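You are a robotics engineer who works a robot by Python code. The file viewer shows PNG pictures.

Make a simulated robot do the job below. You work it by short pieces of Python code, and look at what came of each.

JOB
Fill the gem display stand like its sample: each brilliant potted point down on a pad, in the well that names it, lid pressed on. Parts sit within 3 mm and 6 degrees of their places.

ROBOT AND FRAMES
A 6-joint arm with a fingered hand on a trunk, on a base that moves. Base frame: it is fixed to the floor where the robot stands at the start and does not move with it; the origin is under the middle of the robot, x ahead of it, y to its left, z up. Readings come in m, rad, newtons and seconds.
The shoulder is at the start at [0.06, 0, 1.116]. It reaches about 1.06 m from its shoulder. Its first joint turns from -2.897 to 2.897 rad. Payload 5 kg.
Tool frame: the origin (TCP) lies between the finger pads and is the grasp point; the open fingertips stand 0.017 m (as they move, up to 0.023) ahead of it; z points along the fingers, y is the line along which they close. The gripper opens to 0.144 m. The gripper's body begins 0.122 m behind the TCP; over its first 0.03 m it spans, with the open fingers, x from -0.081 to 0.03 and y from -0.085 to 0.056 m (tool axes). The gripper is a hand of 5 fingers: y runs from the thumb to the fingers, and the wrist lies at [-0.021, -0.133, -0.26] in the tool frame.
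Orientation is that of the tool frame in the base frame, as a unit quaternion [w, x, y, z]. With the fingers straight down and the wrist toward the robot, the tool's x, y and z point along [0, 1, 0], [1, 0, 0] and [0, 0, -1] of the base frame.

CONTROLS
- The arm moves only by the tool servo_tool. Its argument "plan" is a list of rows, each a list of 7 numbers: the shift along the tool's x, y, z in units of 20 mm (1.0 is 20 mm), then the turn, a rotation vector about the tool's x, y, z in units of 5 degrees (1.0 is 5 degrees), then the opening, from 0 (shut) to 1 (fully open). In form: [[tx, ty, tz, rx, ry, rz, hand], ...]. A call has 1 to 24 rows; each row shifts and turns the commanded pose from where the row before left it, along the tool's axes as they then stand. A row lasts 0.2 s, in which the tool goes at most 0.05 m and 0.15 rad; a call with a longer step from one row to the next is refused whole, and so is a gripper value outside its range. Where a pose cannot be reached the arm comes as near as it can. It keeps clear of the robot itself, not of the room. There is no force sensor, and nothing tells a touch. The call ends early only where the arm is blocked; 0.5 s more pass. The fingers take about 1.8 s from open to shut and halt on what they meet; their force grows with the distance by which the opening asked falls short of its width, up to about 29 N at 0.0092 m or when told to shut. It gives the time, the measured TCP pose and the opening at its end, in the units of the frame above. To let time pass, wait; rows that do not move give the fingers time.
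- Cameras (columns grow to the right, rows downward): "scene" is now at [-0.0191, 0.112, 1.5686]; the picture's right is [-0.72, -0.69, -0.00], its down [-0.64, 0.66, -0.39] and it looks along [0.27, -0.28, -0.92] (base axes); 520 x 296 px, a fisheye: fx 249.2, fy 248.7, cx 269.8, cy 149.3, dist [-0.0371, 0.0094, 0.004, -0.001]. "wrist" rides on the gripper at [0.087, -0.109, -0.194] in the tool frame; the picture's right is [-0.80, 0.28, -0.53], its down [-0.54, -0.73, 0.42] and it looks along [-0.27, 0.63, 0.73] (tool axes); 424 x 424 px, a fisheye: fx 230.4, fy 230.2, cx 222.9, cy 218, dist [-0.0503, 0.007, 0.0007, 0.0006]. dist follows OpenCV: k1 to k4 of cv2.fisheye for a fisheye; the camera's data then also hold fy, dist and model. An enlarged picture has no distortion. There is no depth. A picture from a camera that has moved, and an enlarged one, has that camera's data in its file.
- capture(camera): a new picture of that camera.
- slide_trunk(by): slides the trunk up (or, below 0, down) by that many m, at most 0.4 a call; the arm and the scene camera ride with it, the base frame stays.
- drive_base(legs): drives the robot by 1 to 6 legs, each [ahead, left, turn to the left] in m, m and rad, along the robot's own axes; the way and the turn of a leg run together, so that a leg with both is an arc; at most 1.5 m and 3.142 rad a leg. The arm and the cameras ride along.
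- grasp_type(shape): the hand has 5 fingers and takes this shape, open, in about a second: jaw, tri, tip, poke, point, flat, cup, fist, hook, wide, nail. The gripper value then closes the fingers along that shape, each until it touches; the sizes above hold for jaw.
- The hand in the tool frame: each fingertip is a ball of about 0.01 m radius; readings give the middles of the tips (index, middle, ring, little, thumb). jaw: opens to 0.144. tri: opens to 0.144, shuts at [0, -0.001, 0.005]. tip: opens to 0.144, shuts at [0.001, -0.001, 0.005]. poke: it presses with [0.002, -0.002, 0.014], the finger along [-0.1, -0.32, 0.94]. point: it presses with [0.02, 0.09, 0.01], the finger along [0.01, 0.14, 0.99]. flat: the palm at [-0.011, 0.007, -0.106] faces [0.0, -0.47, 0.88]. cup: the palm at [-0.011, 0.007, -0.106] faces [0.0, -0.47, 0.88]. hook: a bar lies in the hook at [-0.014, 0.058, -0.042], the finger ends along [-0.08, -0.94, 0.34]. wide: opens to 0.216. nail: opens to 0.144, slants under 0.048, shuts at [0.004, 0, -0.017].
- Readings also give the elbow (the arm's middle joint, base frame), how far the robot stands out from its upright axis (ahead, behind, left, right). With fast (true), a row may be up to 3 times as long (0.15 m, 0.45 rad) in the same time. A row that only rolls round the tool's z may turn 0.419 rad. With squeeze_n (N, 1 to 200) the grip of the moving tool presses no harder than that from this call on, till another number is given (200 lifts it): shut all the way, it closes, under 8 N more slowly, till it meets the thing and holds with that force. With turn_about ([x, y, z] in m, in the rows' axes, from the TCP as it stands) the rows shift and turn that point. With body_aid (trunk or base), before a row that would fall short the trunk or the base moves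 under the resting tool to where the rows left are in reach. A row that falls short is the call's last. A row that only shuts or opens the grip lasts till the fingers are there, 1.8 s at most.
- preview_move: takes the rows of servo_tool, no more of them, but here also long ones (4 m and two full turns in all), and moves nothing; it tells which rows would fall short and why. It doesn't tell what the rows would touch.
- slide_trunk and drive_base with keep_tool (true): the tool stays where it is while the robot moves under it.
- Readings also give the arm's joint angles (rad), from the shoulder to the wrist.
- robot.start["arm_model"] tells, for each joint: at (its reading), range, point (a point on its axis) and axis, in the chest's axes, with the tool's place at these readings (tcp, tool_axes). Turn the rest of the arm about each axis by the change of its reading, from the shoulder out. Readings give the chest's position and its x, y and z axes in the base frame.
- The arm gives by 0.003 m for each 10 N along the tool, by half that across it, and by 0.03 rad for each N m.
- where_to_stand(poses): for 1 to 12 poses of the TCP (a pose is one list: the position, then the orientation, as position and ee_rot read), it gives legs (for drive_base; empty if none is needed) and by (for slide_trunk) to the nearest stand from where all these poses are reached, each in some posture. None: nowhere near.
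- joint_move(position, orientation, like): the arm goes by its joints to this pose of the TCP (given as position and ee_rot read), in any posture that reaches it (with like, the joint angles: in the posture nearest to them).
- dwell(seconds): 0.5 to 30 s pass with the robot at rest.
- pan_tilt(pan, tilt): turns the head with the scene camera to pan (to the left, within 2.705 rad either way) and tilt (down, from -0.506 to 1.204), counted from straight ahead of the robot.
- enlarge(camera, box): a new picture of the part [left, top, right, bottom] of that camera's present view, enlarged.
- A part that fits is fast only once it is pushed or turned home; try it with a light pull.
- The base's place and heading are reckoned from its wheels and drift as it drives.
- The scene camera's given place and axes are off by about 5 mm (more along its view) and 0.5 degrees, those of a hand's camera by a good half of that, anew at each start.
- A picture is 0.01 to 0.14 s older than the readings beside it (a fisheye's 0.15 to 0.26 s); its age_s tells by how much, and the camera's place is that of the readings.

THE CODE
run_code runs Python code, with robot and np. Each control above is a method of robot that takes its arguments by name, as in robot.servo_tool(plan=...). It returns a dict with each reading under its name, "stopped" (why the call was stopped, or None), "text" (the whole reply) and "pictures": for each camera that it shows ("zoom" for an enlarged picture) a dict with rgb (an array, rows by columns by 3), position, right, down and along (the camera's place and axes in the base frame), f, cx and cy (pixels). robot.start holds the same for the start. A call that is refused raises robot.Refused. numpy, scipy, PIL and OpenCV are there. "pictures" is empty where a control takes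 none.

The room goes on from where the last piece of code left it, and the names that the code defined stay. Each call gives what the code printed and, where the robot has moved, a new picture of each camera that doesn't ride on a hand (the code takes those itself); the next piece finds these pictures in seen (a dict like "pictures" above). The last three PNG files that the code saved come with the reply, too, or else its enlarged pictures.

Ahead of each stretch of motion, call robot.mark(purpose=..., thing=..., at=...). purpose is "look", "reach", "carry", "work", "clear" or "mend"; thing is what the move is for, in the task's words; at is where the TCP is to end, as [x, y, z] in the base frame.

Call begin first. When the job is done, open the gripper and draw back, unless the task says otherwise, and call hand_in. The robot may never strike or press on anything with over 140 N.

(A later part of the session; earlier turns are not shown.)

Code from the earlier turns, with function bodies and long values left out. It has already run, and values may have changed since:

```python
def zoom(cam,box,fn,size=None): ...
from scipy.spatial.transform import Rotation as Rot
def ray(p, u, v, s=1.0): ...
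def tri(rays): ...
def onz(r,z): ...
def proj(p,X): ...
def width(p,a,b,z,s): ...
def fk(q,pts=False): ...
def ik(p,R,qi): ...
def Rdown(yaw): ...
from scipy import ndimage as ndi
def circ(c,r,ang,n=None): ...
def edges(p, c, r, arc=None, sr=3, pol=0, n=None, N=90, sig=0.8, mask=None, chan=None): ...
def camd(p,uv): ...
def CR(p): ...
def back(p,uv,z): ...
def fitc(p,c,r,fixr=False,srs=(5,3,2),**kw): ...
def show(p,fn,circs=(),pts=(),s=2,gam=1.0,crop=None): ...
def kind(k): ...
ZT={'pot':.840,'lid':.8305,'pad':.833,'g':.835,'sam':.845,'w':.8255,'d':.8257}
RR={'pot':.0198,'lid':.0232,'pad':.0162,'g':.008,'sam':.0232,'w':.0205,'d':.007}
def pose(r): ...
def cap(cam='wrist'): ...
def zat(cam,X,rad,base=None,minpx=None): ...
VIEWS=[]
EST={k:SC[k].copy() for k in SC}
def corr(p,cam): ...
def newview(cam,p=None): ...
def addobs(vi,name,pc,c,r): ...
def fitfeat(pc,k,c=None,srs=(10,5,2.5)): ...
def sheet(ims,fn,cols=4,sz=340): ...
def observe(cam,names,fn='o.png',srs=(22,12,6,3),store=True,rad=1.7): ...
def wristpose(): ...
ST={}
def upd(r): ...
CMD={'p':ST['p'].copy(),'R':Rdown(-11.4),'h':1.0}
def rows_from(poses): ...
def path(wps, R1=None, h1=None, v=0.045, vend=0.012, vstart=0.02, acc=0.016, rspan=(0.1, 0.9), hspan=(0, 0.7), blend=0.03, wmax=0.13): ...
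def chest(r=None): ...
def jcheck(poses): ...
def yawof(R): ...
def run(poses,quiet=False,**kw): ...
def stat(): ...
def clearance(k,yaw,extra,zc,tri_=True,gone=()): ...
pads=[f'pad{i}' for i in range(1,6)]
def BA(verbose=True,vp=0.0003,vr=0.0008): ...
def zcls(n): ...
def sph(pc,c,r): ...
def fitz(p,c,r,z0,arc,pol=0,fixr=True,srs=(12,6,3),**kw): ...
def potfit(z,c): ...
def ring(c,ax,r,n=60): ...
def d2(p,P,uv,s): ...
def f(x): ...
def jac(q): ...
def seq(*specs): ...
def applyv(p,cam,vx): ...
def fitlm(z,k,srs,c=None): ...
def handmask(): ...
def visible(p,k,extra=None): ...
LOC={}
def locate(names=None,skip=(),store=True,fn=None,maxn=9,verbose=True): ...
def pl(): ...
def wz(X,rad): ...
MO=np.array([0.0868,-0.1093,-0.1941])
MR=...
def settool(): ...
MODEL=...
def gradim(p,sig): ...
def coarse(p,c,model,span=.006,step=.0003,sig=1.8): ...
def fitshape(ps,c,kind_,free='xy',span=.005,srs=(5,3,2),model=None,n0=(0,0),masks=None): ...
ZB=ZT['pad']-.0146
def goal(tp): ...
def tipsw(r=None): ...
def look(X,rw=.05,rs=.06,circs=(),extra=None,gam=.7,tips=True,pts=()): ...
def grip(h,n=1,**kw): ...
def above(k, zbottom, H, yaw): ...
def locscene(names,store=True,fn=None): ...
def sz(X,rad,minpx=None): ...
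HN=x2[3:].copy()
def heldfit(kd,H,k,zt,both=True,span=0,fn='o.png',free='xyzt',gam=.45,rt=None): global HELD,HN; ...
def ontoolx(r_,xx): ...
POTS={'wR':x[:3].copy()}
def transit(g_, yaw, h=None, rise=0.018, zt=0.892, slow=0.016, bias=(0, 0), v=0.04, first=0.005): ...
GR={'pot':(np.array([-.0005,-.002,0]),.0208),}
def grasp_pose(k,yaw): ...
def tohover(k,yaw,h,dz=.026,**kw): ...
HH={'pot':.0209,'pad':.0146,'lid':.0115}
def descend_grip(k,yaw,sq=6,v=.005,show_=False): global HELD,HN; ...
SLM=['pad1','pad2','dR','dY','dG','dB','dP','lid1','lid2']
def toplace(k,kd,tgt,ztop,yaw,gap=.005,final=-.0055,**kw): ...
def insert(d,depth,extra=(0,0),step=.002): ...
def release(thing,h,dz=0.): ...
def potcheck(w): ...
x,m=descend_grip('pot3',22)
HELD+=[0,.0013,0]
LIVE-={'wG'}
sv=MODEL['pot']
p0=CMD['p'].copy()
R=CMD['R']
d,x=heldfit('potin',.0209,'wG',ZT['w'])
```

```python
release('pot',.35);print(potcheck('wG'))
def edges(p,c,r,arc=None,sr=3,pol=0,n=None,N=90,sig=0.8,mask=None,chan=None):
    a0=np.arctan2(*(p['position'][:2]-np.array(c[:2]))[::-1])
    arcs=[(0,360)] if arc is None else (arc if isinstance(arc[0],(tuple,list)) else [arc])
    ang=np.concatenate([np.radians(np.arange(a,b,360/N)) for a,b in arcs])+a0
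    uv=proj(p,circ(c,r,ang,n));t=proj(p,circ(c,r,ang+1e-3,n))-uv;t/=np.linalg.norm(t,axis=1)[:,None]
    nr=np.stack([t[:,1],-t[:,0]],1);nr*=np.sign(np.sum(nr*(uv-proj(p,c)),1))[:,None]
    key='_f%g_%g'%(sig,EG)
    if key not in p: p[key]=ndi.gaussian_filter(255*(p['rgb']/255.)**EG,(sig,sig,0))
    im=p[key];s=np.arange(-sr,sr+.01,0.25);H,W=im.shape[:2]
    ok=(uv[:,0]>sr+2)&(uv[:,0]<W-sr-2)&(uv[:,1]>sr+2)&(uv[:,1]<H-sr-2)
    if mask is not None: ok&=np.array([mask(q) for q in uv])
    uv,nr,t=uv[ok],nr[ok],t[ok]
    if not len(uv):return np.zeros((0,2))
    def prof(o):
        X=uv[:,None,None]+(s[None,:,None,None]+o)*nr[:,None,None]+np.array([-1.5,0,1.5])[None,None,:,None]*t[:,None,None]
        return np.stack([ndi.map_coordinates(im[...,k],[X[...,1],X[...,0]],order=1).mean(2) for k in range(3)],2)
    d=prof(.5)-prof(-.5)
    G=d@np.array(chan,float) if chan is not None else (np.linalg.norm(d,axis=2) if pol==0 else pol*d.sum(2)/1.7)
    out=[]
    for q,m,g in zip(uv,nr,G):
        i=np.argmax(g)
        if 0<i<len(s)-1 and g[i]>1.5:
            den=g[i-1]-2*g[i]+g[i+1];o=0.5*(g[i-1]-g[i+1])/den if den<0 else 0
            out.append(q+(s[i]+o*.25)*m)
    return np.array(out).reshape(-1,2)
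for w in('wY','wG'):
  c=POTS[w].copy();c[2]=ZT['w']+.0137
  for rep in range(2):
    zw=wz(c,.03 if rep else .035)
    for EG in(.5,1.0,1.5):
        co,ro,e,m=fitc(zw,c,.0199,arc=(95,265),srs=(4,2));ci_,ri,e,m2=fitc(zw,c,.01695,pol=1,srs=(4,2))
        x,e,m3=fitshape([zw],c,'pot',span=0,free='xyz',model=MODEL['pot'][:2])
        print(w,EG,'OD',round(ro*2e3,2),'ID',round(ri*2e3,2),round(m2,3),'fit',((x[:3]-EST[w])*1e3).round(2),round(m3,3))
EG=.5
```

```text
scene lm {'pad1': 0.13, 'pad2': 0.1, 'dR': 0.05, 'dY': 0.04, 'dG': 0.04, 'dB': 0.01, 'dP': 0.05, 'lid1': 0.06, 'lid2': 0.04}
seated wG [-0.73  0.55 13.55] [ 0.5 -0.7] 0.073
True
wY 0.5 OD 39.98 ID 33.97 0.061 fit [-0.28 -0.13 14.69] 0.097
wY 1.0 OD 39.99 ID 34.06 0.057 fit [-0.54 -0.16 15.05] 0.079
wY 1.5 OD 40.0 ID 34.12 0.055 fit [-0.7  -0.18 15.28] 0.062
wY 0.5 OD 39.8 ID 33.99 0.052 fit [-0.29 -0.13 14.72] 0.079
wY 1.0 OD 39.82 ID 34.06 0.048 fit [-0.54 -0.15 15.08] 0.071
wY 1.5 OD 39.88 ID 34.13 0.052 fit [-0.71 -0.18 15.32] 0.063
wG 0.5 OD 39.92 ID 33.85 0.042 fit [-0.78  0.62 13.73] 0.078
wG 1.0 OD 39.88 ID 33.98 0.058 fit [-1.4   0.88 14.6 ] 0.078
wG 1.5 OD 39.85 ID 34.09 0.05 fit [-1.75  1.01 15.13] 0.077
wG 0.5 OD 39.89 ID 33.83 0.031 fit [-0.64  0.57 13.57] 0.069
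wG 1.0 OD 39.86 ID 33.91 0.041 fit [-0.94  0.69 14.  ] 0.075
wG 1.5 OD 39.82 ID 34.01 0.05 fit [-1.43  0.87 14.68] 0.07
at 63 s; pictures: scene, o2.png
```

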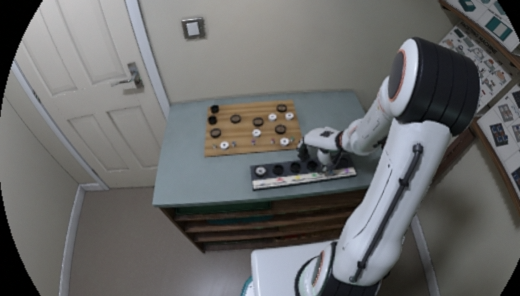

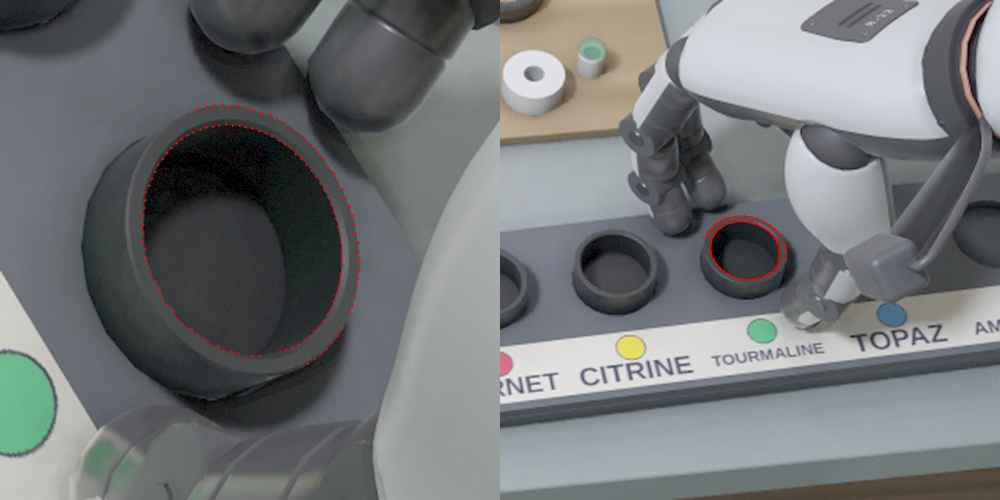

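```python
def goal(tp):
    a=np.clip((tp[0]-.6)/.3,0,1);return np.array(tp)-np.array([.3+1.1*a,.9,2.0])*1e-3
GR['pot']=(np.array([-.0003,-.0012,0]),.0213)
zz=tohover('pot1',22,.38)
```

```text
ik err 0.0 min|J6| 0.42 max step 0.17 end [-0.31  1.12  0.    0.84  0.13  0.67 -0.64]
23 rows
t 68.7 pos [ 0.999  -0.2341  0.8576] err mm [0.7 2.8 2.5] rot err deg [-0.03  0.16 -0.24] w 0.054 J [-0.318, 1.115, 0.0, 0.84, 0.119, 0.668, -0.628] chest z 1.1164
  tips [[0.0115, 0.0373, 0.0063], [-0.012, 0.0372, 0.0065], [-0.035, -0.0095, -0.0772], [-0.0513, -0.0113, -0.088], [-0.0011, -0.0388, 0.0045]]
lm {'lid2': 0.04} bad ['pot2', 'lid1']
true-read mm [ 0.8  -0.04 -0.42] true-cmd mm [1.54 2.73 2.05] rot true-cmd [ 0.01 -0.03 -0.42] true [ 0.9998 -0.2341  0.8572]
pot1 moved [0.16 0.14 0.  ] 0.062 hand off [ 0.1  1.8 26.1]
at 69 s; pictures: scene, o.png
```

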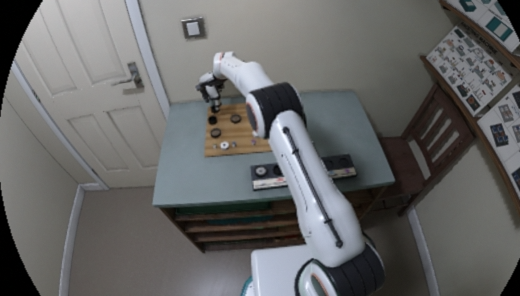

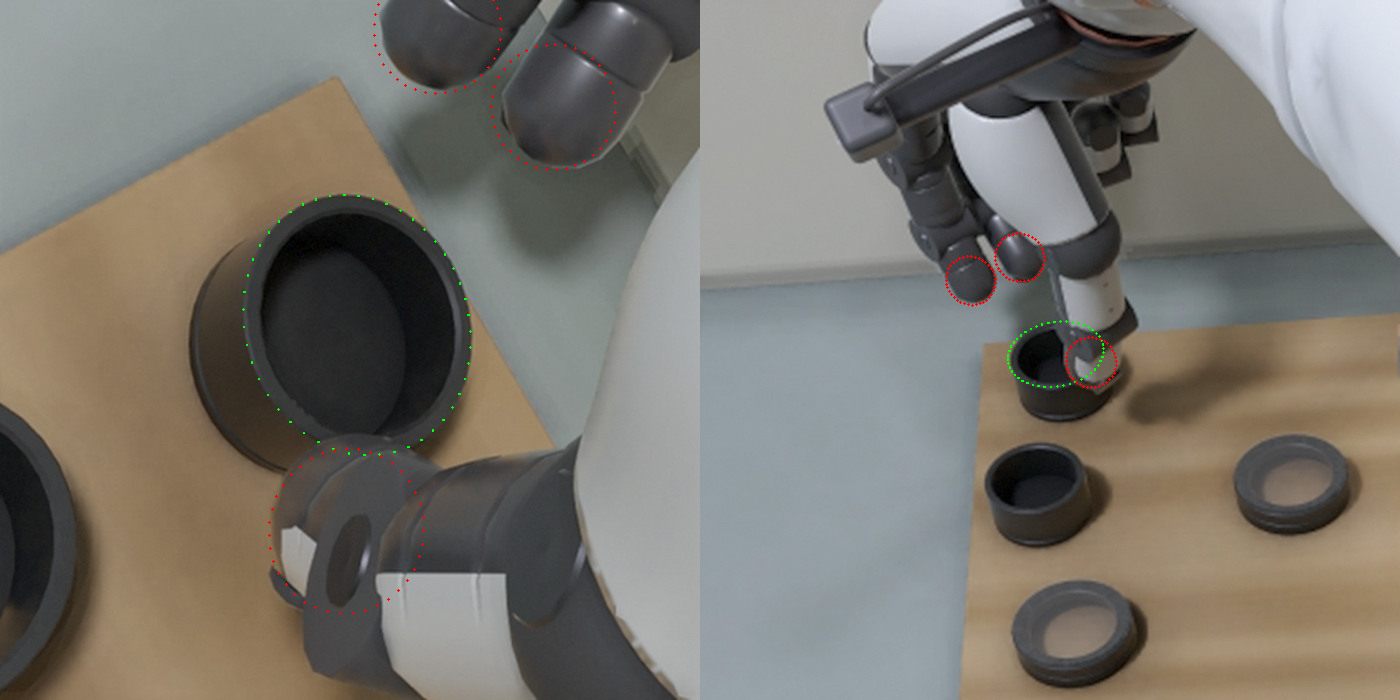

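```python
def fitlm(z,k,srs,c=None):
    t=kind(k);c=EST[k] if c is None else c
    if t=='pad': return fitc(z,c,RR[t],srs=srs,pol=-1)
    if t=='w': return fitc(z,c,RR[t],srs=srs)
    if t=='d': return fitc(z,c,RR[t],srs=srs,pol=1)
    if srs[0]>10: c=coarse(z,np.array(c),MODEL[t],span=.003,step=.0004);srs=(6,3)
    x,e,m=fitshape(z,c,t,span=0,srs=srs);return x[:3],RR[t],np.vstack(e[0]),m*.8
locate(store=False,fn='o2.png')
x,m=descend_grip('pot1',22)
assert m<.2 and 0.02<ST['r']['gripper_width']<.04
H0=HELD.copy();HELD[1]=(HELD[1]-.0003)/2;LIVE-={'wB'}
toplace('pot','pot','wB',ZT['w'],22,rise=.024,zt=.897,gap=.004)
d,x=heldfit('pot',.0209,'wB',ZT['w'],span=.002)
```

```text
lm {'pot2': 0.13, 'lid2': 0.1, 'lid1': 0.2} bad []
true-read mm [ 0.95 -0.36 -1.02] true-cmd mm [1.69 2.41 1.45] rot true-cmd [ 0.01 -0.02 -0.39] true [ 0.9999 -0.2345  0.8566]
t 71.4 pos [ 0.9992 -0.2368  0.8321] err mm [1.2 1.6 2.4] rot err deg [-0.03  0.16 -0.24] w 0.033 J [-0.314, 1.152, 0.0, 0.836, 0.147, 0.634, -0.642] chest z 1.1163
  tips [[0.0126, 0.0261, 0.0065], [-0.0117, 0.0241, 0.0064], [-0.0352, -0.0105, -0.0801], [-0.0514, -0.0108, -0.0882], [0.0, -0.0302, 0.0043]]
lm {'pot2': 0.13, 'lid2': 0.11, 'lid1': 0.17} bad []
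true-read mm [ 1.04 -0.24  0.02] true-cmd mm [2.26 1.34 2.44] rot true-cmd [-0.01  0.02 -0.35] true [ 1.0002 -0.237   0.8321]
pot1 shift [-0.43 -0.19  0.  ] 0.065 in tool [ 0.88 -1.8   1.9 ]
ik err 0.0 min|J6| 0.46 max step 0.17 end [ 0.56  0.36  0.    2.24  1.04  0.72 -2.39]
26 rows
t 77.8 pos [ 0.5728 -0.5964  0.8448] err mm [0.9 2.4 1.9] rot err deg [ 0.03  0.25 -0.24] w 0.034 J [0.543, 0.353, 0.0, 2.238, 1.038, 0.714, -2.365] chest z 1.1168
  tips [[0.0123, 0.0259, 0.0042], [-0.0119, 0.0242, 0.0051], [-0.0359, -0.0058, -0.0928], [-0.0529, -0.0065, -0.0999], [-0.0007, -0.0295, 0.0044]]
lm {'dB': 0.05, 'dG': 0.03, 'dP': 0.07, 'pad3': 0.06, 'dY': 0.05, 'pad2': 0.02, 'pad4': 0.05, 'dR': 0.06, 'pad1': 0.01} bad []
true-read mm [-1.3  -0.14  0.35] true-cmd mm [-0.42  2.27  2.2 ] rot true-cmd [-0.    0.18 -0.35] true [ 0.5715 -0.5965  0.8451]
scene lm {'pad1': 0.1, 'pad2': 0.05, 'dR': 0.07, 'dY': 0.06, 'dG': 0.03, 'dB': 0.02, 'dP': 0.09, 'lid1': 0.06, 'lid2': 0.02}
held in tool [ 0.42 -0.17  1.61] tilt [ 0.1 -0.8] m 0.135 | bottom to target [0.56 1.32 4.49] top [0.26 1.28]
at 78 s; pictures: scene, o2.png, o.png
```

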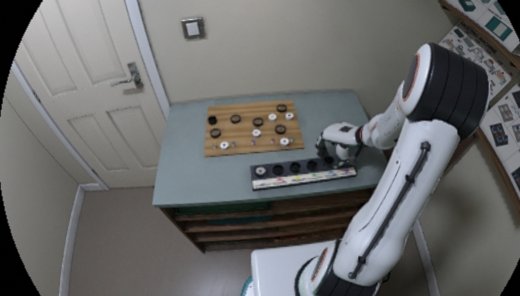

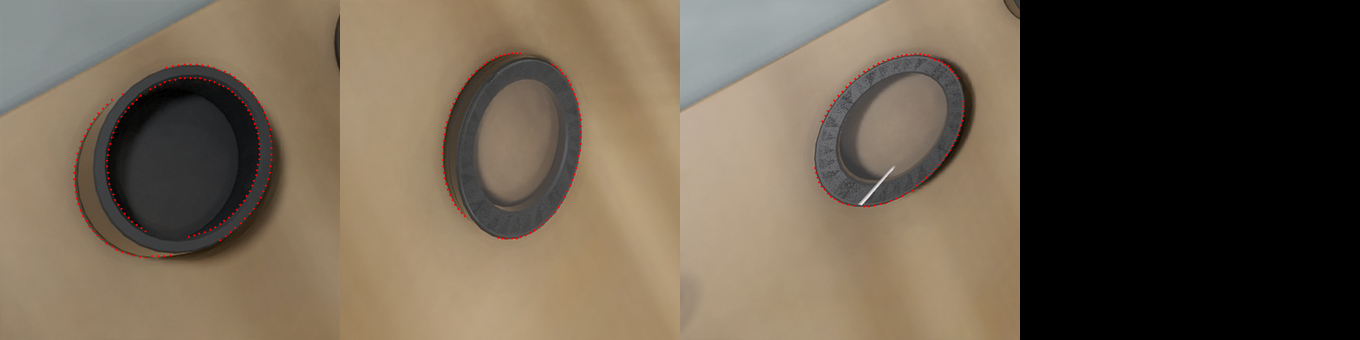

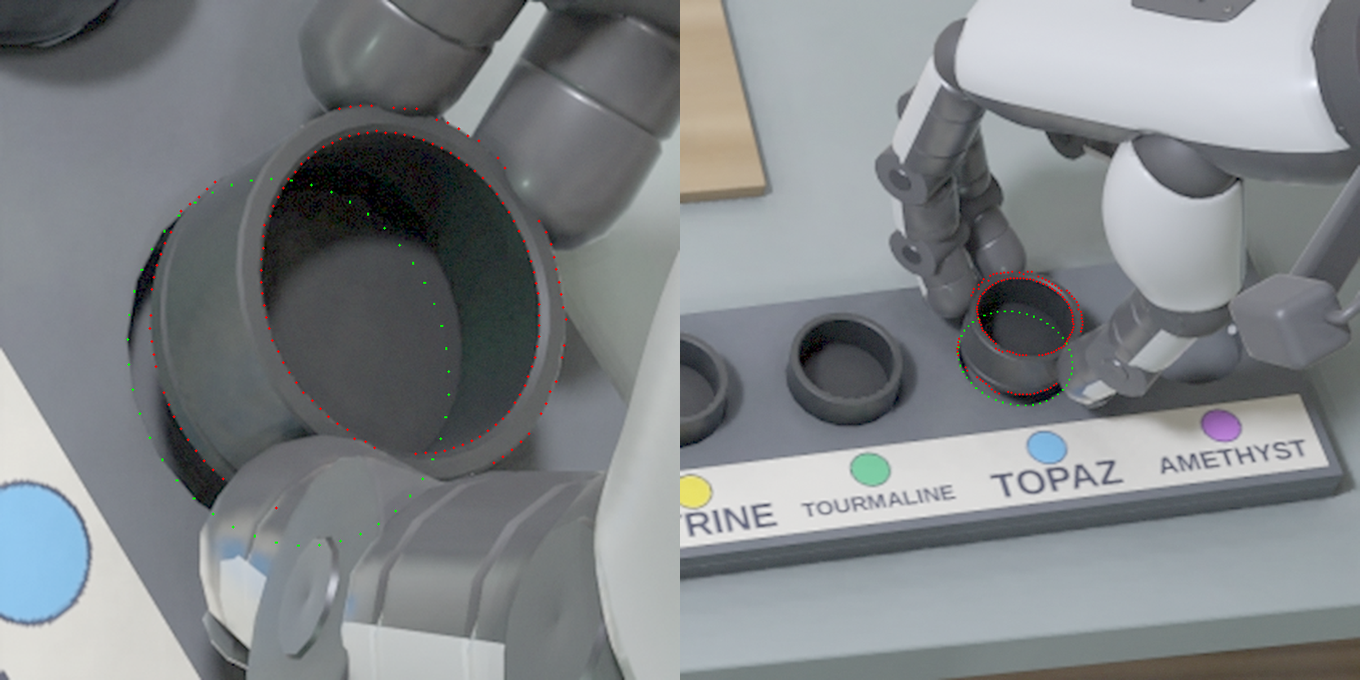

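```python
def sense():
    locate(verbose=False);locscene([s for s in SLM if s in LIVE],store=False);pl()
def trim(d,gap=.0016):
    p0=CMD['p'].copy();R=CMD['R'];h=CMD['h'];D=np.array([-d[0],-d[1],-(d[2]-gap)])
    return run([(p0+D*[.6,.6,.45],R,h),(p0+D,R,h)],quiet=True)
trim(d);sense();d,x=heldfit('pot',.0209,'wB',ZT['w'],fn='o2.png')
if np.hypot(*d[:2])<.0008:
    insert(d*[.6,.6,1],.0055);sense();d,x=heldfit('potin',.0209,'wB',ZT['w'])
```

```text
scene lm {'pad1': 0.09, 'pad2': 0.05, 'dR': 0.07, 'dY': 0.05, 'dG': 0.03, 'dB': 0.02, 'dP': 0.09, 'lid1': 0.06, 'lid2': 0.03}
true-read mm [ 0.57 -0.17  0.89] true-cmd mm [0.5  2.86 1.04] rot true-cmd [ 0.04  0.07 -0.39] true [ 0.5719 -0.5973  0.8411]
held in tool [ 0.89 -0.9   0.19] tilt [ 0.3 -1.3] m 0.123 | bottom to target [0.25 0.85 1.87] top [-0.21  0.72]
at 79 s; pictures: scene, o2.png
```

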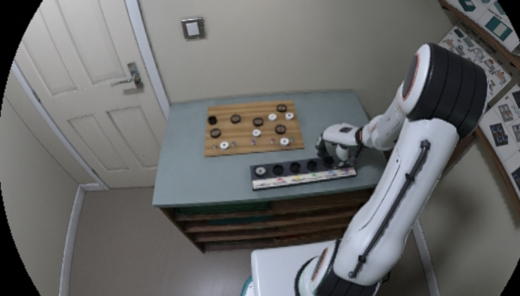

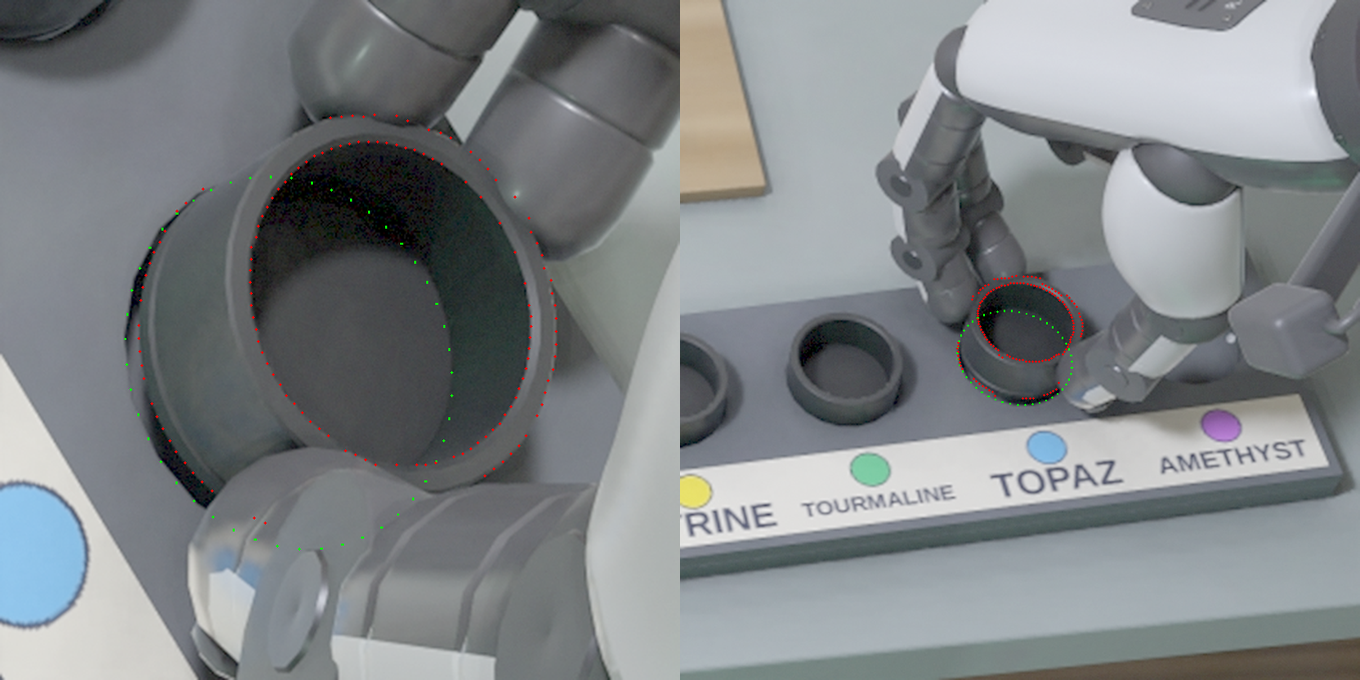

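```python
old=LOC['p']['position'].copy();locate(maxn=14);print((LOC['p']['position']-old)*1e3);locscene([s for s in SLM if s in LIVE],store=False)
c=LOC['tp']+LOC['tR']@HELD
zw=wz(c-[0,0,.01],.035);zs=sz(c-[0,0,.01],.045)
for ps,fr,nm in(([zw],'xy','w'),([zw],'xyz','w'),([zw],'xyzt','w'),([zs],'xy','s'),([zs],'xyz','s'),([zw,zs],'xyz','ws'),([zw,zs],'xyzt','ws')):
    x,e,m=fitshape(ps,c,'pot',span=0,free=fr,srs=(6,4,2.5,2));print(nm,fr,'tool',(LOC['tR'].T@(x[:3]-LOC['tp'])*1e3).round(2),'to well',((x[:3]-EST['wB'])*1e3-[0,0,20.9]).round(2),np.degrees(x[3:]).round(1),round(m,3))
BA(vp=.001,vr=.002);settool();pl()
print([(k,EST[k]) for k in EST if k[0] in'wd'])
```

```text
lm {'dB': 0.14, 'dG': 0.08, 'dP': 0.23, 'pad3': 0.04, 'dY': 0.02, 'pad4': 0.07, 'dR': 0.13, 'pad1': 0.27, 'lid4': 0.3, 'lid5': 0.2, 'lid2': 0.2, 'lid1': 0.24} bad ['pad2', 'lid3']
true-read mm [ 0.65 -0.19  0.75] true-cmd mm [0.58 2.84 0.89] rot true-cmd [ 0.07  0.05 -0.37] true [ 0.5719 -0.5973  0.8409]
[0. 0. 0.]
scene lm {'pad1': 0.09, 'pad2': 0.06, 'dR': 0.07, 'dY': 0.05, 'dG': 0.04, 'dB': 0.01, 'dP': 0.09, 'lid1': 0.07, 'lid2': 0.02}
w xy tool [ 1.06 -1.03  0.19] to well [-0.32  0.82  1.71] [0. 0.] 0.101
w xyz tool [ 0.48 -0.24  1.4 ] to well [0.62 0.57 0.5 ] [0. 0.] 0.062
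w xyzt tool [ 0.43 -0.25  1.64] to well [0.64 0.52 0.26] [ 0.1 -1.1] 0.061
s xy tool [ 0.42 -0.79  0.19] to well [0.14 0.3  1.71] [0. 0.] 0.083
s xyz tool [-2.04  0.55  3.93] to well [ 2.29 -1.48 -2.04] [0. 0.] 0.062
ws xyz tool [ 0.91 -0.95  0.23] to well [-0.19  0.7   1.67] [0. 0.] 0.155
ws xyzt tool [ 0.91 -1.    0.35] to well [-0.24  0.69  1.55] [ 0.7 -0.6] 0.163
wrist rot deg [-0.32  0.09 -0.15] +- [0.05 0.04 0.05] mm [-0.27 -2.04  0.52] +- [1.8  1.81 2.04]
scene rot deg [ 0.18 -0.04  0.11] mm [-1.55  2.56  0.92]
{'d': np.float64(0.8187), 'lid': np.float64(0.821), 'pad': np.float64(0.8241), 'pot': np.float64(0.8303), 'w': np.float64(0.8182)} sd [2.4 2.4 2.4 2.4 2.4]
res mm rms 0.069 worst [(41, 'lid1', np.float64(0.25)), (10, 'lid1', np.float64(0.18)), (41, 'lid2', np.float64(0.18)), (0, 'lid2', np.float64(0.18))]
 view 39 wrist noise [ 0.   -0.01 -0.06] [-0.73 -0.69  0.03] {'d': 14.07, 'pad': 32.9}
 view 41 wrist noise [ 0.02 -0.02 -0.05] [-0.72 -0.56  0.1 ] {'d': 14.07, 'lid': 46.8, 'pad': 32.91}
true-read mm [ 1.27 -0.15  0.75] true-cmd mm [1.2  2.88 0.9 ] rot true-cmd [ 0.1  -0.01 -0.36] true [ 0.5726 -0.5973  0.8409]
[('wR', array([ 0.6016, -0.4067,  0.8182])), ('wY', array([ 0.5916, -0.47  ,  0.8182])), ('wG', array([ 0.5816, -0.5333,  0.8182])), ('wB', array([ 0.5716, -0.5964,  0.8182])), ('wP', array([ 0.5615, -0.6597,  0.8182])), ('dS', array([ 0.5735, -0.3376,  0.8187])), ('dR', array([ 0.5634, -0.4008,  0.8187])), ('dY', array([ 0.5533, -0.4639,  0.8187])), ('dG', array([ 0.5433, -0.5271,  0.8187])), ('dB', array([ 0.5332, -0.5902,  0.8187])), ('dP', array([ 0.5232, -0.6534,  0.8187]))]
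at 79 s; pictures: 573_zoom.png, 574_zoom.png, 575_zoom.png
```

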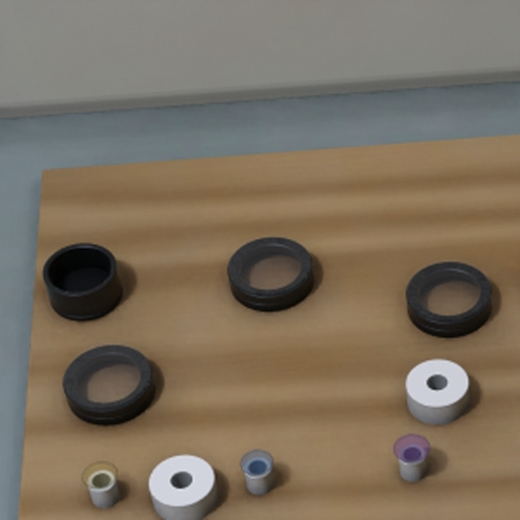

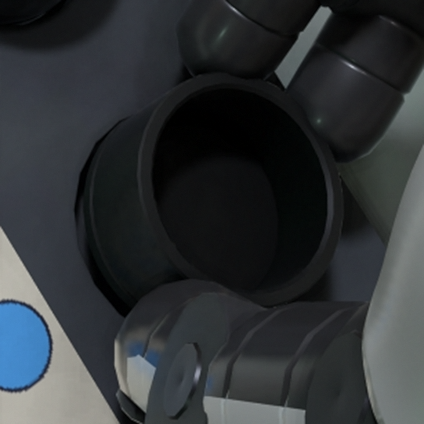

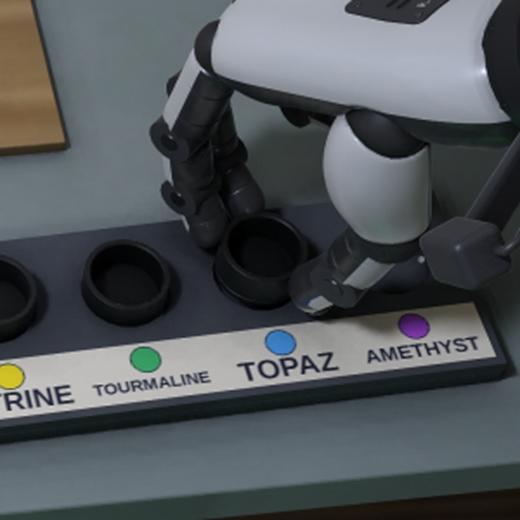

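```python
def sense(wait=True,maxn=10):
    if wait: upd(robot.dwell(seconds=.5))
    locate(verbose=False,maxn=maxn);locscene([s for s in SLM if s in LIVE],store=False);pl()
sense()
c=LOC['tp']+LOC['tR']@HELD
zw=wz(c-[0,0,.01],.035);zs=sz(c-[0,0,.01],.045)
x,e,m=fitshape([zw],c,'pot',span=.002,free='xyz');c=x[:3]
for ps,fr,nm in(([zw],'xy','w'),([zw],'xyz','w'),([zw],'xyzt','w'),([zs],'xy','s'),([zs],'xyz','s'),([zw,zs],'xyz','ws'),([zw,zs],'xyzt','ws')):
    x,e,m=fitshape(ps,c,'pot',span=0,free=fr,srs=(6,4,2.5,2));print(nm,fr,'tool',(LOC['tR'].T@(x[:3]-LOC['tp'])*1e3).round(2),'to well',((x[:3]-EST['wB'])*1e3-[0,0,20.9]).round(2),np.degrees(x[3:]).round(1),round(m,3))
sheet([show(p,None,pts=ee,circs=[(EST['wB'],RR['w'])],gam=.45,s=1.6) for p,ee in zip([zw,zs],e)],'o.png',2,680)
```

```text
scene lm {'pad1': 0.08, 'pad2': 0.02, 'dR': 0.09, 'dY': 0.06, 'dG': 0.03, 'dB': 0.05, 'dP': 0.08, 'lid1': 0.12, 'lid2': 0.07}
true-read mm [ 0.96 -0.52  0.3 ] true-cmd mm [0.9  2.41 0.55] rot true-cmd [ 0.02 -0.01 -0.35] true [ 0.5723 -0.5977  0.8406]
w xy tool [ 2.03 -0.24  0.8 ] to well [-0.27  0.5   0.66] [0. 0.] 0.076
w xyz tool [ 2.06 -0.27  0.75] to well [-0.31  0.51  0.71] [0. 0.] 0.078
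w xyzt tool [ 2.22 -0.64  0.24] to well [-0.72  0.53  1.21] [ 1.2 -0.4] 0.074
s xy tool [ 1.97 -0.35  0.8 ] to well [-0.35  0.4   0.66] [0. 0.] 0.095
s xyz tool [0.23 0.6  3.43] to well [ 1.18 -0.86 -1.98] [0. 0.] 0.072
ws xyz tool [ 2.14 -0.39  0.56] to well [-0.46  0.55  0.89] [0. 0.] 0.088
ws xyzt tool [ 2.08 -0.42  0.61] to well [-0.46  0.47  0.84] [ 1.1 -0.5] 0.077
at 79 s; pictures: scene, o.png
```

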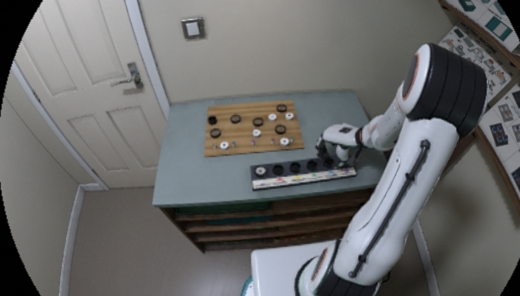

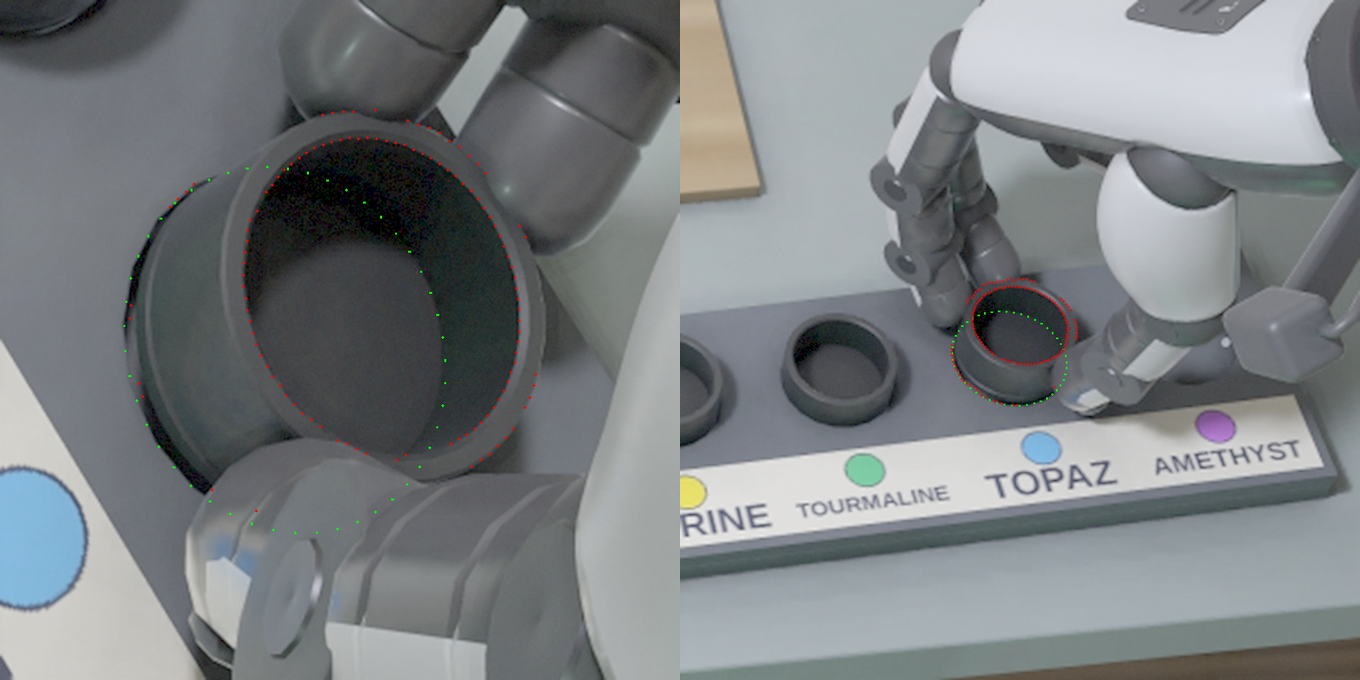

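```python
oldC=np.r_[np.radians([-0.29,0.15,-0.09]),np.array([.15,-1.16,.39])*1e-3]
TC=Rot.from_rotvec(oldC[:3]).as_matrix().T@(MR.T@(-MO)-oldC[3:])   # TCP in the true camera frame, fixed from here on
def settool():
    vx=VIEWS[LOC['vi']]['vx'];p=LOC['p'];LOC['vx']=vx
    LOC['tR']=CR(p)@Rot.from_rotvec(vx[:3]).as_matrix()@MR.T
    q=applyv(p,'wrist',vx);LOC['tp']=q['position']+CR(q)@TC
settool();pl();HELD=LOC['tR'].T@(x[:3]-LOC['tp']);print(HELD)
p0=CMD['p'].copy();R=CMD['R']
run([(p0+np.array(v)*1e-3,R,0.) for v in[(.1,-.45,-.6),(.1,-.45,-1.8),(.1,-.45,-3.6),(.1,-.45,-5.8)]])
sense(wait=False);d,x=heldfit('potin',.0209,'wB',ZT['w'])
```

```text
true-read mm [1.04 0.44 0.22] true-cmd mm [0.97 3.37 0.47] rot true-cmd [ 0.02 -0.01 -0.35] true [ 0.5723 -0.5968  0.8405]
[ 0.0012 -0.0009  0.0005]
t 80.4 pos [ 0.5728 -0.5967  0.8338] err mm [ 1.3  3.9 -0.5] rot err deg [ 0.03  0.25 -0.24] w 0.034 J [0.546, 0.377, 0.0, 2.236, 1.068, 0.707, -2.4] chest z 1.1168
  tips [[0.0132, 0.0261, 0.0043], [-0.0119, 0.0242, 0.0051], [-0.0359, -0.0058, -0.0928], [-0.0529, -0.0065, -0.0999], [-0.0007, -0.0295, 0.0044]]
scene lm {'pad1': 0.08, 'pad2': 0.01, 'dR': 0.08, 'dY': 0.05, 'dG': 0.03, 'dB': 0.05, 'dP': 0.06, 'lid1': 0.13, 'lid2': 0.06}
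true-read mm [-0.5  -0.18  1.89] true-cmd mm [0.83 3.7  1.44] rot true-cmd [ 0.    0.02 -0.29] true [ 0.5723 -0.5969  0.8357]
held in tool [ 0.94 -0.49  1.13] tilt [ 0.2 -0.5] m 0.074 | bottom to target [ 0.1   0.31 -4.58] top [-0.07  0.23]
at 80 s; pictures: scene, o.png
```

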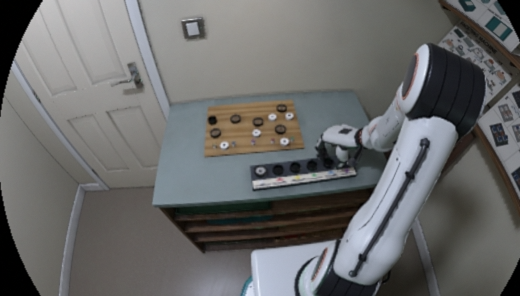

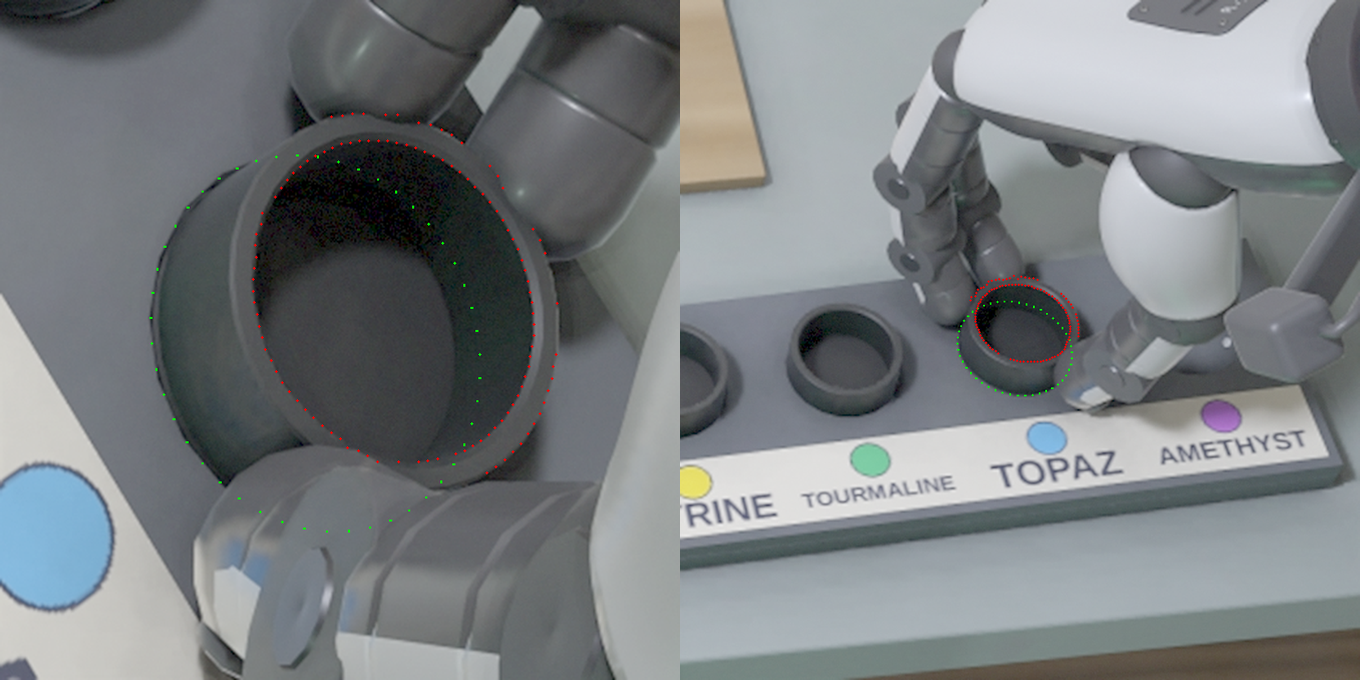

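```python
OFFS=np.array([.8,2.9,1.7])*1e-3;OFFB=np.array([2.2,2.2,1.8])*1e-3
def goal(tp):
    a=np.clip((tp[0]-.6)/.3,0,1);return np.array(tp)-(OFFS*(1-a)+OFFB*a)
def adapt(w=.6):
    global OFFS,OFFB
    e=LOC['tp']-goal(LOC['tp']);d=(LOC['tp']-CMD['p'])-e;a=np.clip((LOC['tp'][0]-.6)/.3,0,1)
    OFFS=OFFS+d*w*(1-.6*a);OFFB=OFFB+d*w*(.4+.6*a)
release('pot',.35,dz=.001)
assert potcheck('wB')
zz=tohover('pot2',34,.38);adapt()
```

```text
scene lm {'pad1': 0.09, 'pad2': 0.01, 'dR': 0.09, 'dY': 0.06, 'dG': 0.02, 'dB': 0.05, 'dP': 0.08, 'lid1': 0.12, 'lid2': 0.07}
seated wB [ 0.38  0.17 13.46] [ 0.3 -0.6] 0.068
ik err 0.0 min|J6| 0.52 max step 0.12 end [-0.32  0.93  0.    1.19  0.45  0.59 -1.07]
23 rows
t 87.6 pos [ 0.9302 -0.2128  0.8573] err mm [1.9 3.2 2. ] rot err deg [-0.11 -0.2  -0.05] w 0.0541 J [-0.325, 0.92, 0.0, 1.197, 0.447, 0.583, -1.066] chest z 1.1157
  tips [[0.0128, 0.0361, 0.0058], [-0.0122, 0.0369, 0.0066], [-0.0354, -0.0093, -0.0786], [-0.0521, -0.0111, -0.0871], [-0.0003, -0.0397, 0.0047]]
lm {'lid1': 0.07, 'pad1': 0.02, 'lid2': 0.09} bad []
true-read mm [-0.79  0.39  0.15] true-cmd mm [1.11 3.54 2.12] rot true-cmd [-0.03 -0.21 -0.24] true [ 0.9294 -0.2124  0.8575]
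pot2 moved [-0.12  0.04  0.  ] 0.089 hand off [-1.1  1.3 26.3]
at 88 s; pictures: scene, o2.png, o.png
```

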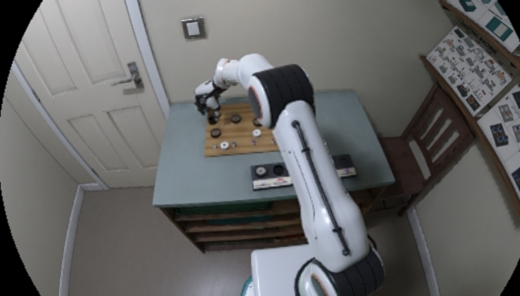

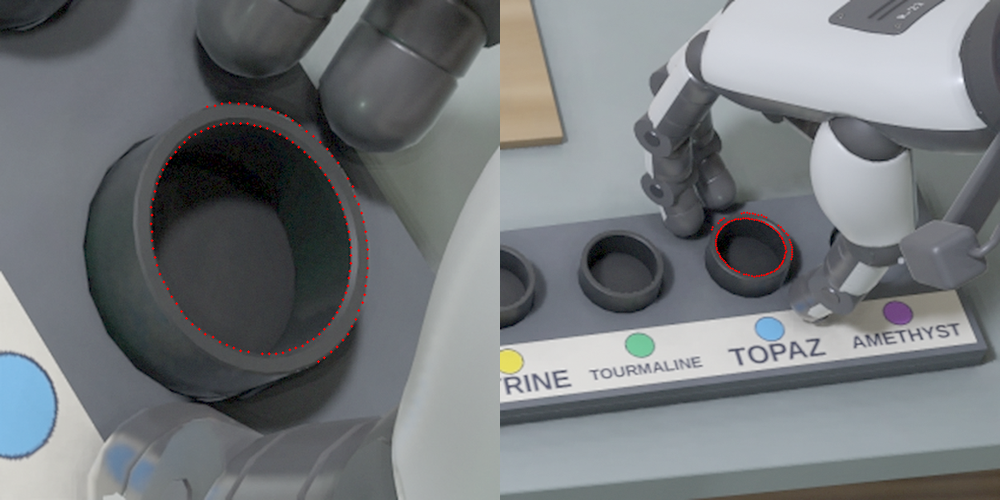

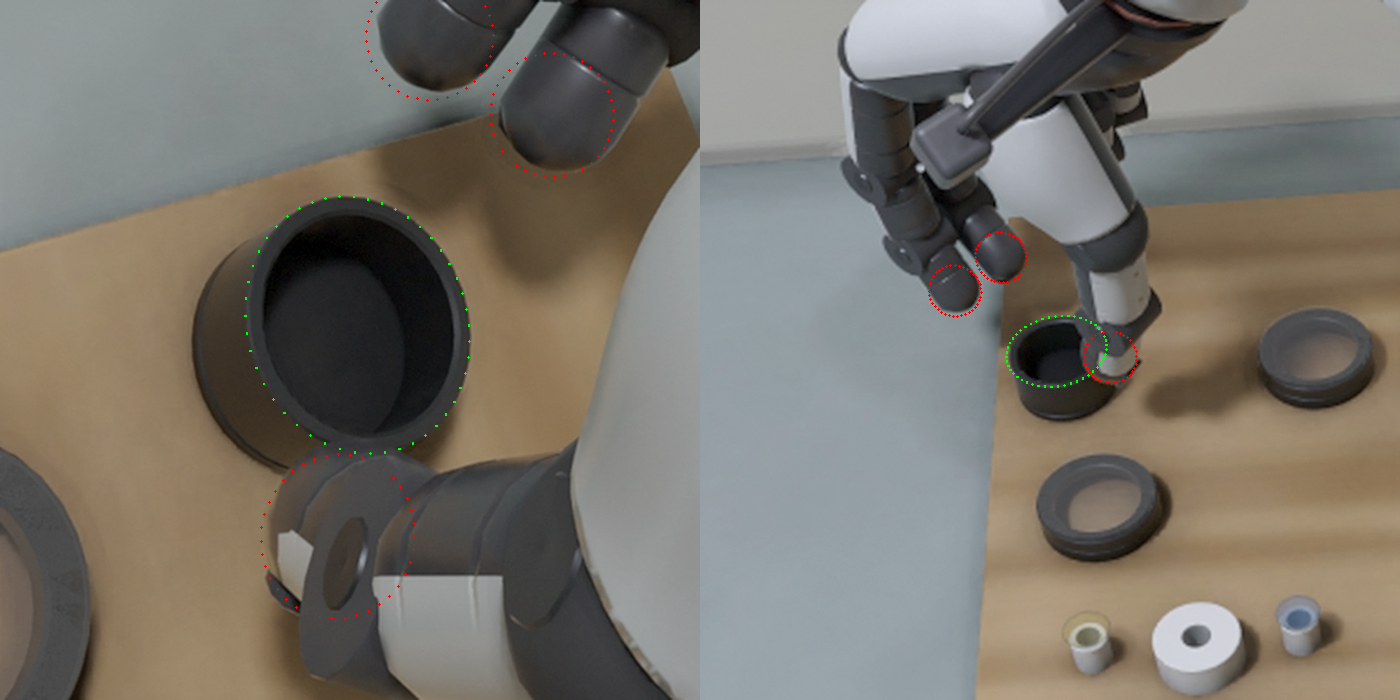

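```python
def toplace(k,kd,tgt,ztop,yaw,gap=.005,final=-.0055,**kw):
    H=HH[kd];tg=np.r_[EST[tgt][:2],ztop+gap+H]-Rdown(yaw)@HELD
    robot.mark(purpose='carry',thing=k,at=(tg+[0,0,final-gap]).tolist())
    pp=transit(goal(tg),yaw,**kw);jcheck(pp);print(len(pp),'rows');run(pp);sense();adapt()
x,m=descend_grip('pot2',34)
assert m<.2 and 0.02<ST['r']['gripper_width']<.04
H0=HELD.copy();HELD[1]=(HELD[1]-.0003)/2;LIVE-={'wP'}
toplace('pot','pot','wP',ZT['w'],22,rise=.024,zt=.897,gap=.004,v=.045)
d,x=heldfit('pot',.0209,'wP',ZT['w'],span=.002)
```

```text
t 90.9 pos [ 0.9307 -0.2147  0.8313] err mm [1.3 2.6 2.3] rot err deg [-0.11 -0.2  -0.05] w 0.0345 J [-0.321, 0.963, 0.0, 1.19, 0.494, 0.55, -1.105] chest z 1.1156
  tips [[0.0119, 0.0261, 0.0048], [-0.0129, 0.0252, 0.0046], [-0.0348, -0.0095, -0.0855], [-0.0511, -0.0095, -0.0938], [-0.0004, -0.0281, 0.0039]]
lm {'lid1': 0.05, 'pad1': 0.03, 'lid2': 0.07} bad []
true-read mm [-0.62  0.03 -0.67] true-cmd mm [0.69 2.62 1.62] rot true-cmd [-0.12 -0.16 -0.23] true [ 0.9301 -0.2147  0.8306]
pot2 shift [0.21 0.15 0.  ] 0.083 in tool [ 0.24 -0.08  0.35]
ik err 0.0 min|J6| 0.55 max step 0.13 end [ 0.68  0.44  0.    2.11  0.88  0.82 -2.38]
25 rows
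t 97.1 pos [ 0.5612 -0.6615  0.8425] err mm [-0.1  1.5  0.8] rot err deg [ 0.1  -0.06  0.02] w 0.034 J [0.667, 0.431, 0.0, 2.117, 0.89, 0.81, -2.375] chest z 1.1164
  tips [[0.0114, 0.026, 0.0066], [-0.0121, 0.0251, 0.0059], [-0.0363, -0.0065, -0.0928], [-0.0519, -0.0077, -0.1003], [0.0018, -0.0287, 0.0038]]
scene lm {'pad1': 0.07, 'pad2': 0.01, 'dR': 0.09, 'dY': 0.05, 'dG': 0.05, 'dB': 0.04, 'dP': 0.08, 'lid1': 0.11, 'lid2': 0.04}
true-read mm [ 0.99  1.66 -0.54] true-cmd mm [0.82 2.99 0.64] rot true-cmd [ 0.02 -0.14 -0.09] true [ 0.5621 -0.66    0.8424]
held in tool [ 0.37 -0.11  0.18] tilt [0.8 1.2] m 0.092 | bottom to target [-0.14  0.22  3.04] top [ 0.3  -0.08]
at 98 s; pictures: scene, o.png
```

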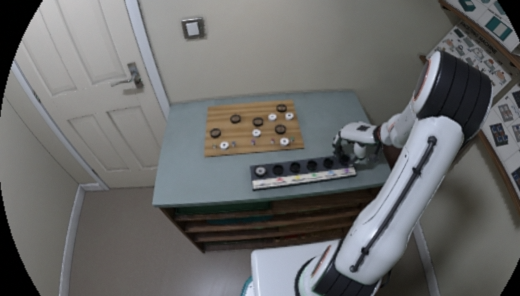

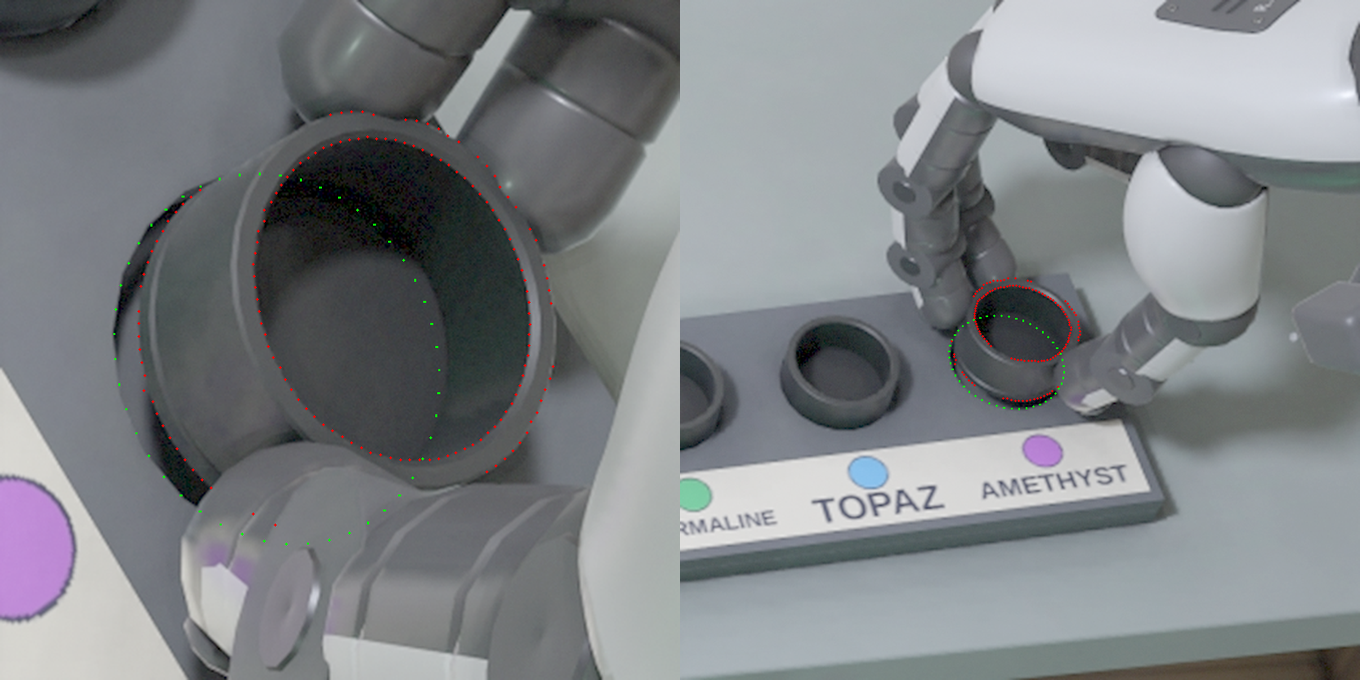

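```python
insert(d*[.5,.5,1],.0055);sense(wait=False);d,x=heldfit('potin',.0209,'wP',ZT['w'])
if d[2]<-.0035 and np.abs(HN).max()<.07:
    release('pot',.35);print(potcheck('wP'))
for k in pads: print(k,EST[k],[(y,round(clearance(k,y,.005,ZB+.012,gone=[q for q in EST if kind(q)=='pot'])[0]*1e3),clearance(k,y,.005,ZB+.012,gone=[q for q in EST if kind(q)=='pot'])[1]) for y in(-30,-20,-10,0,10,20,30,40,50,60,70)])
```

```text
t 99.3 pos [ 0.5635 -0.6607  0.8342] err mm [2.2 2.4 1. ] rot err deg [-0.06 -0.09  0.17] w 0.0337 J [0.665, 0.449, 0.0, 2.115, 0.913, 0.799, -2.396] chest z 1.1165
  tips [[0.0113, 0.0251, 0.0057], [-0.0131, 0.0243, 0.0058], [-0.0363, -0.0065, -0.0928], [-0.0519, -0.0077, -0.1003], [-0.0003, -0.0287, 0.0044]]
scene lm {'pad1': 0.09, 'pad2': 0.02, 'dR': 0.09, 'dY': 0.05, 'dG': 0.05, 'dB': 0.04, 'dP': 0.08, 'lid1': 0.11, 'lid2': 0.05}
true-read mm [-0.92  1.11 -0.43] true-cmd mm [1.24 3.54 0.6 ] rot true-cmd [ 0.06 -0.09 -0.08] true [ 0.5626 -0.6596  0.8338]
held in tool [ 0.13 -0.6   0.22] tilt [0.9 1.1] m 0.079 | bottom to target [ 0.05  0.28 -5.59] top [ 0.43 -0.04]
scene lm {'pad1': 0.08, 'pad2': 0.02, 'dR': 0.09, 'dY': 0.04, 'dG': 0.05, 'dB': 0.04, 'dP': 0.08, 'lid1': 0.1, 'lid2': 0.05}
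seated wP [-0.06  0.12 13.53] [ 0.3 -0.2] 0.073
True
pad1 [ 0.7736 -0.2403  0.8241] [(-30, 6, 'gB'), (-20, 12, 'gB'), (-10, 15, 'gY'), (0, 9, 'gY'), (10, 4, 'gY'), (20, -1, 'gY'), (30, -6, 'gY'), (40, -9, 'gY'), (50, -9, 'gY'), (60, -5, 'gY'), (70, -3, 'gB')]
pad2 [ 0.7984 -0.3795  0.8241] [(-30, -4, 'gP'), (-20, -2, 'gP'), (-10, 1, 'gP'), (0, 4, 'lid3'), (10, 4, 'lid3'), (20, 6, 'lid3'), (30, 9, 'lid3'), (40, 14, 'lid3'), (50, 19, 'lid3'), (60, 24, 'lid3'), (70, 20, 'gP')]
pad3 [ 0.7214 -0.4735  0.8241] [(-30, -1, 'gG'), (-20, 4, 'gG'), (-10, 9, 'gG'), (0, 10, 'lid4'), (10, 5, 'gR'), (20, 0, 'gR'), (30, -3, 'gR'), (40, -4, 'gR'), (50, -2, 'gR'), (60, 2, 'gR'), (70, 0, 'gR')]
pad4 [ 0.8666 -0.4691  0.8241] [(-30, 11, 'lid5'), (-20, 11, 'lid5'), (-10, 13, 'lid5'), (0, 11, 'lid4'), (10, 10, 'lid4'), (20, 11, 'lid4'), (30, 13, 'lid3'), (40, 8, 'lid3'), (50, 5, 'lid3'), (60, 2, 'lid3'), (70, 2, 'lid3')]
pad5 [ 0.8523 -0.5419  0.8241] [(-30, 2, 'lid5'), (-20, -1, 'lid5'), (-10, -1, 'lid5'), (0, 0, 'lid5'), (10, 2, 'lid5'), (20, 1, 'lid5'), (30, -1, 'lid5'), (40, -1, 'lid5'), (50, 0, 'lid5'), (60, 3, 'lid5'), (70, 7, 'lid5')]
at 101 s; pictures: scene, o.png, o2.png
```

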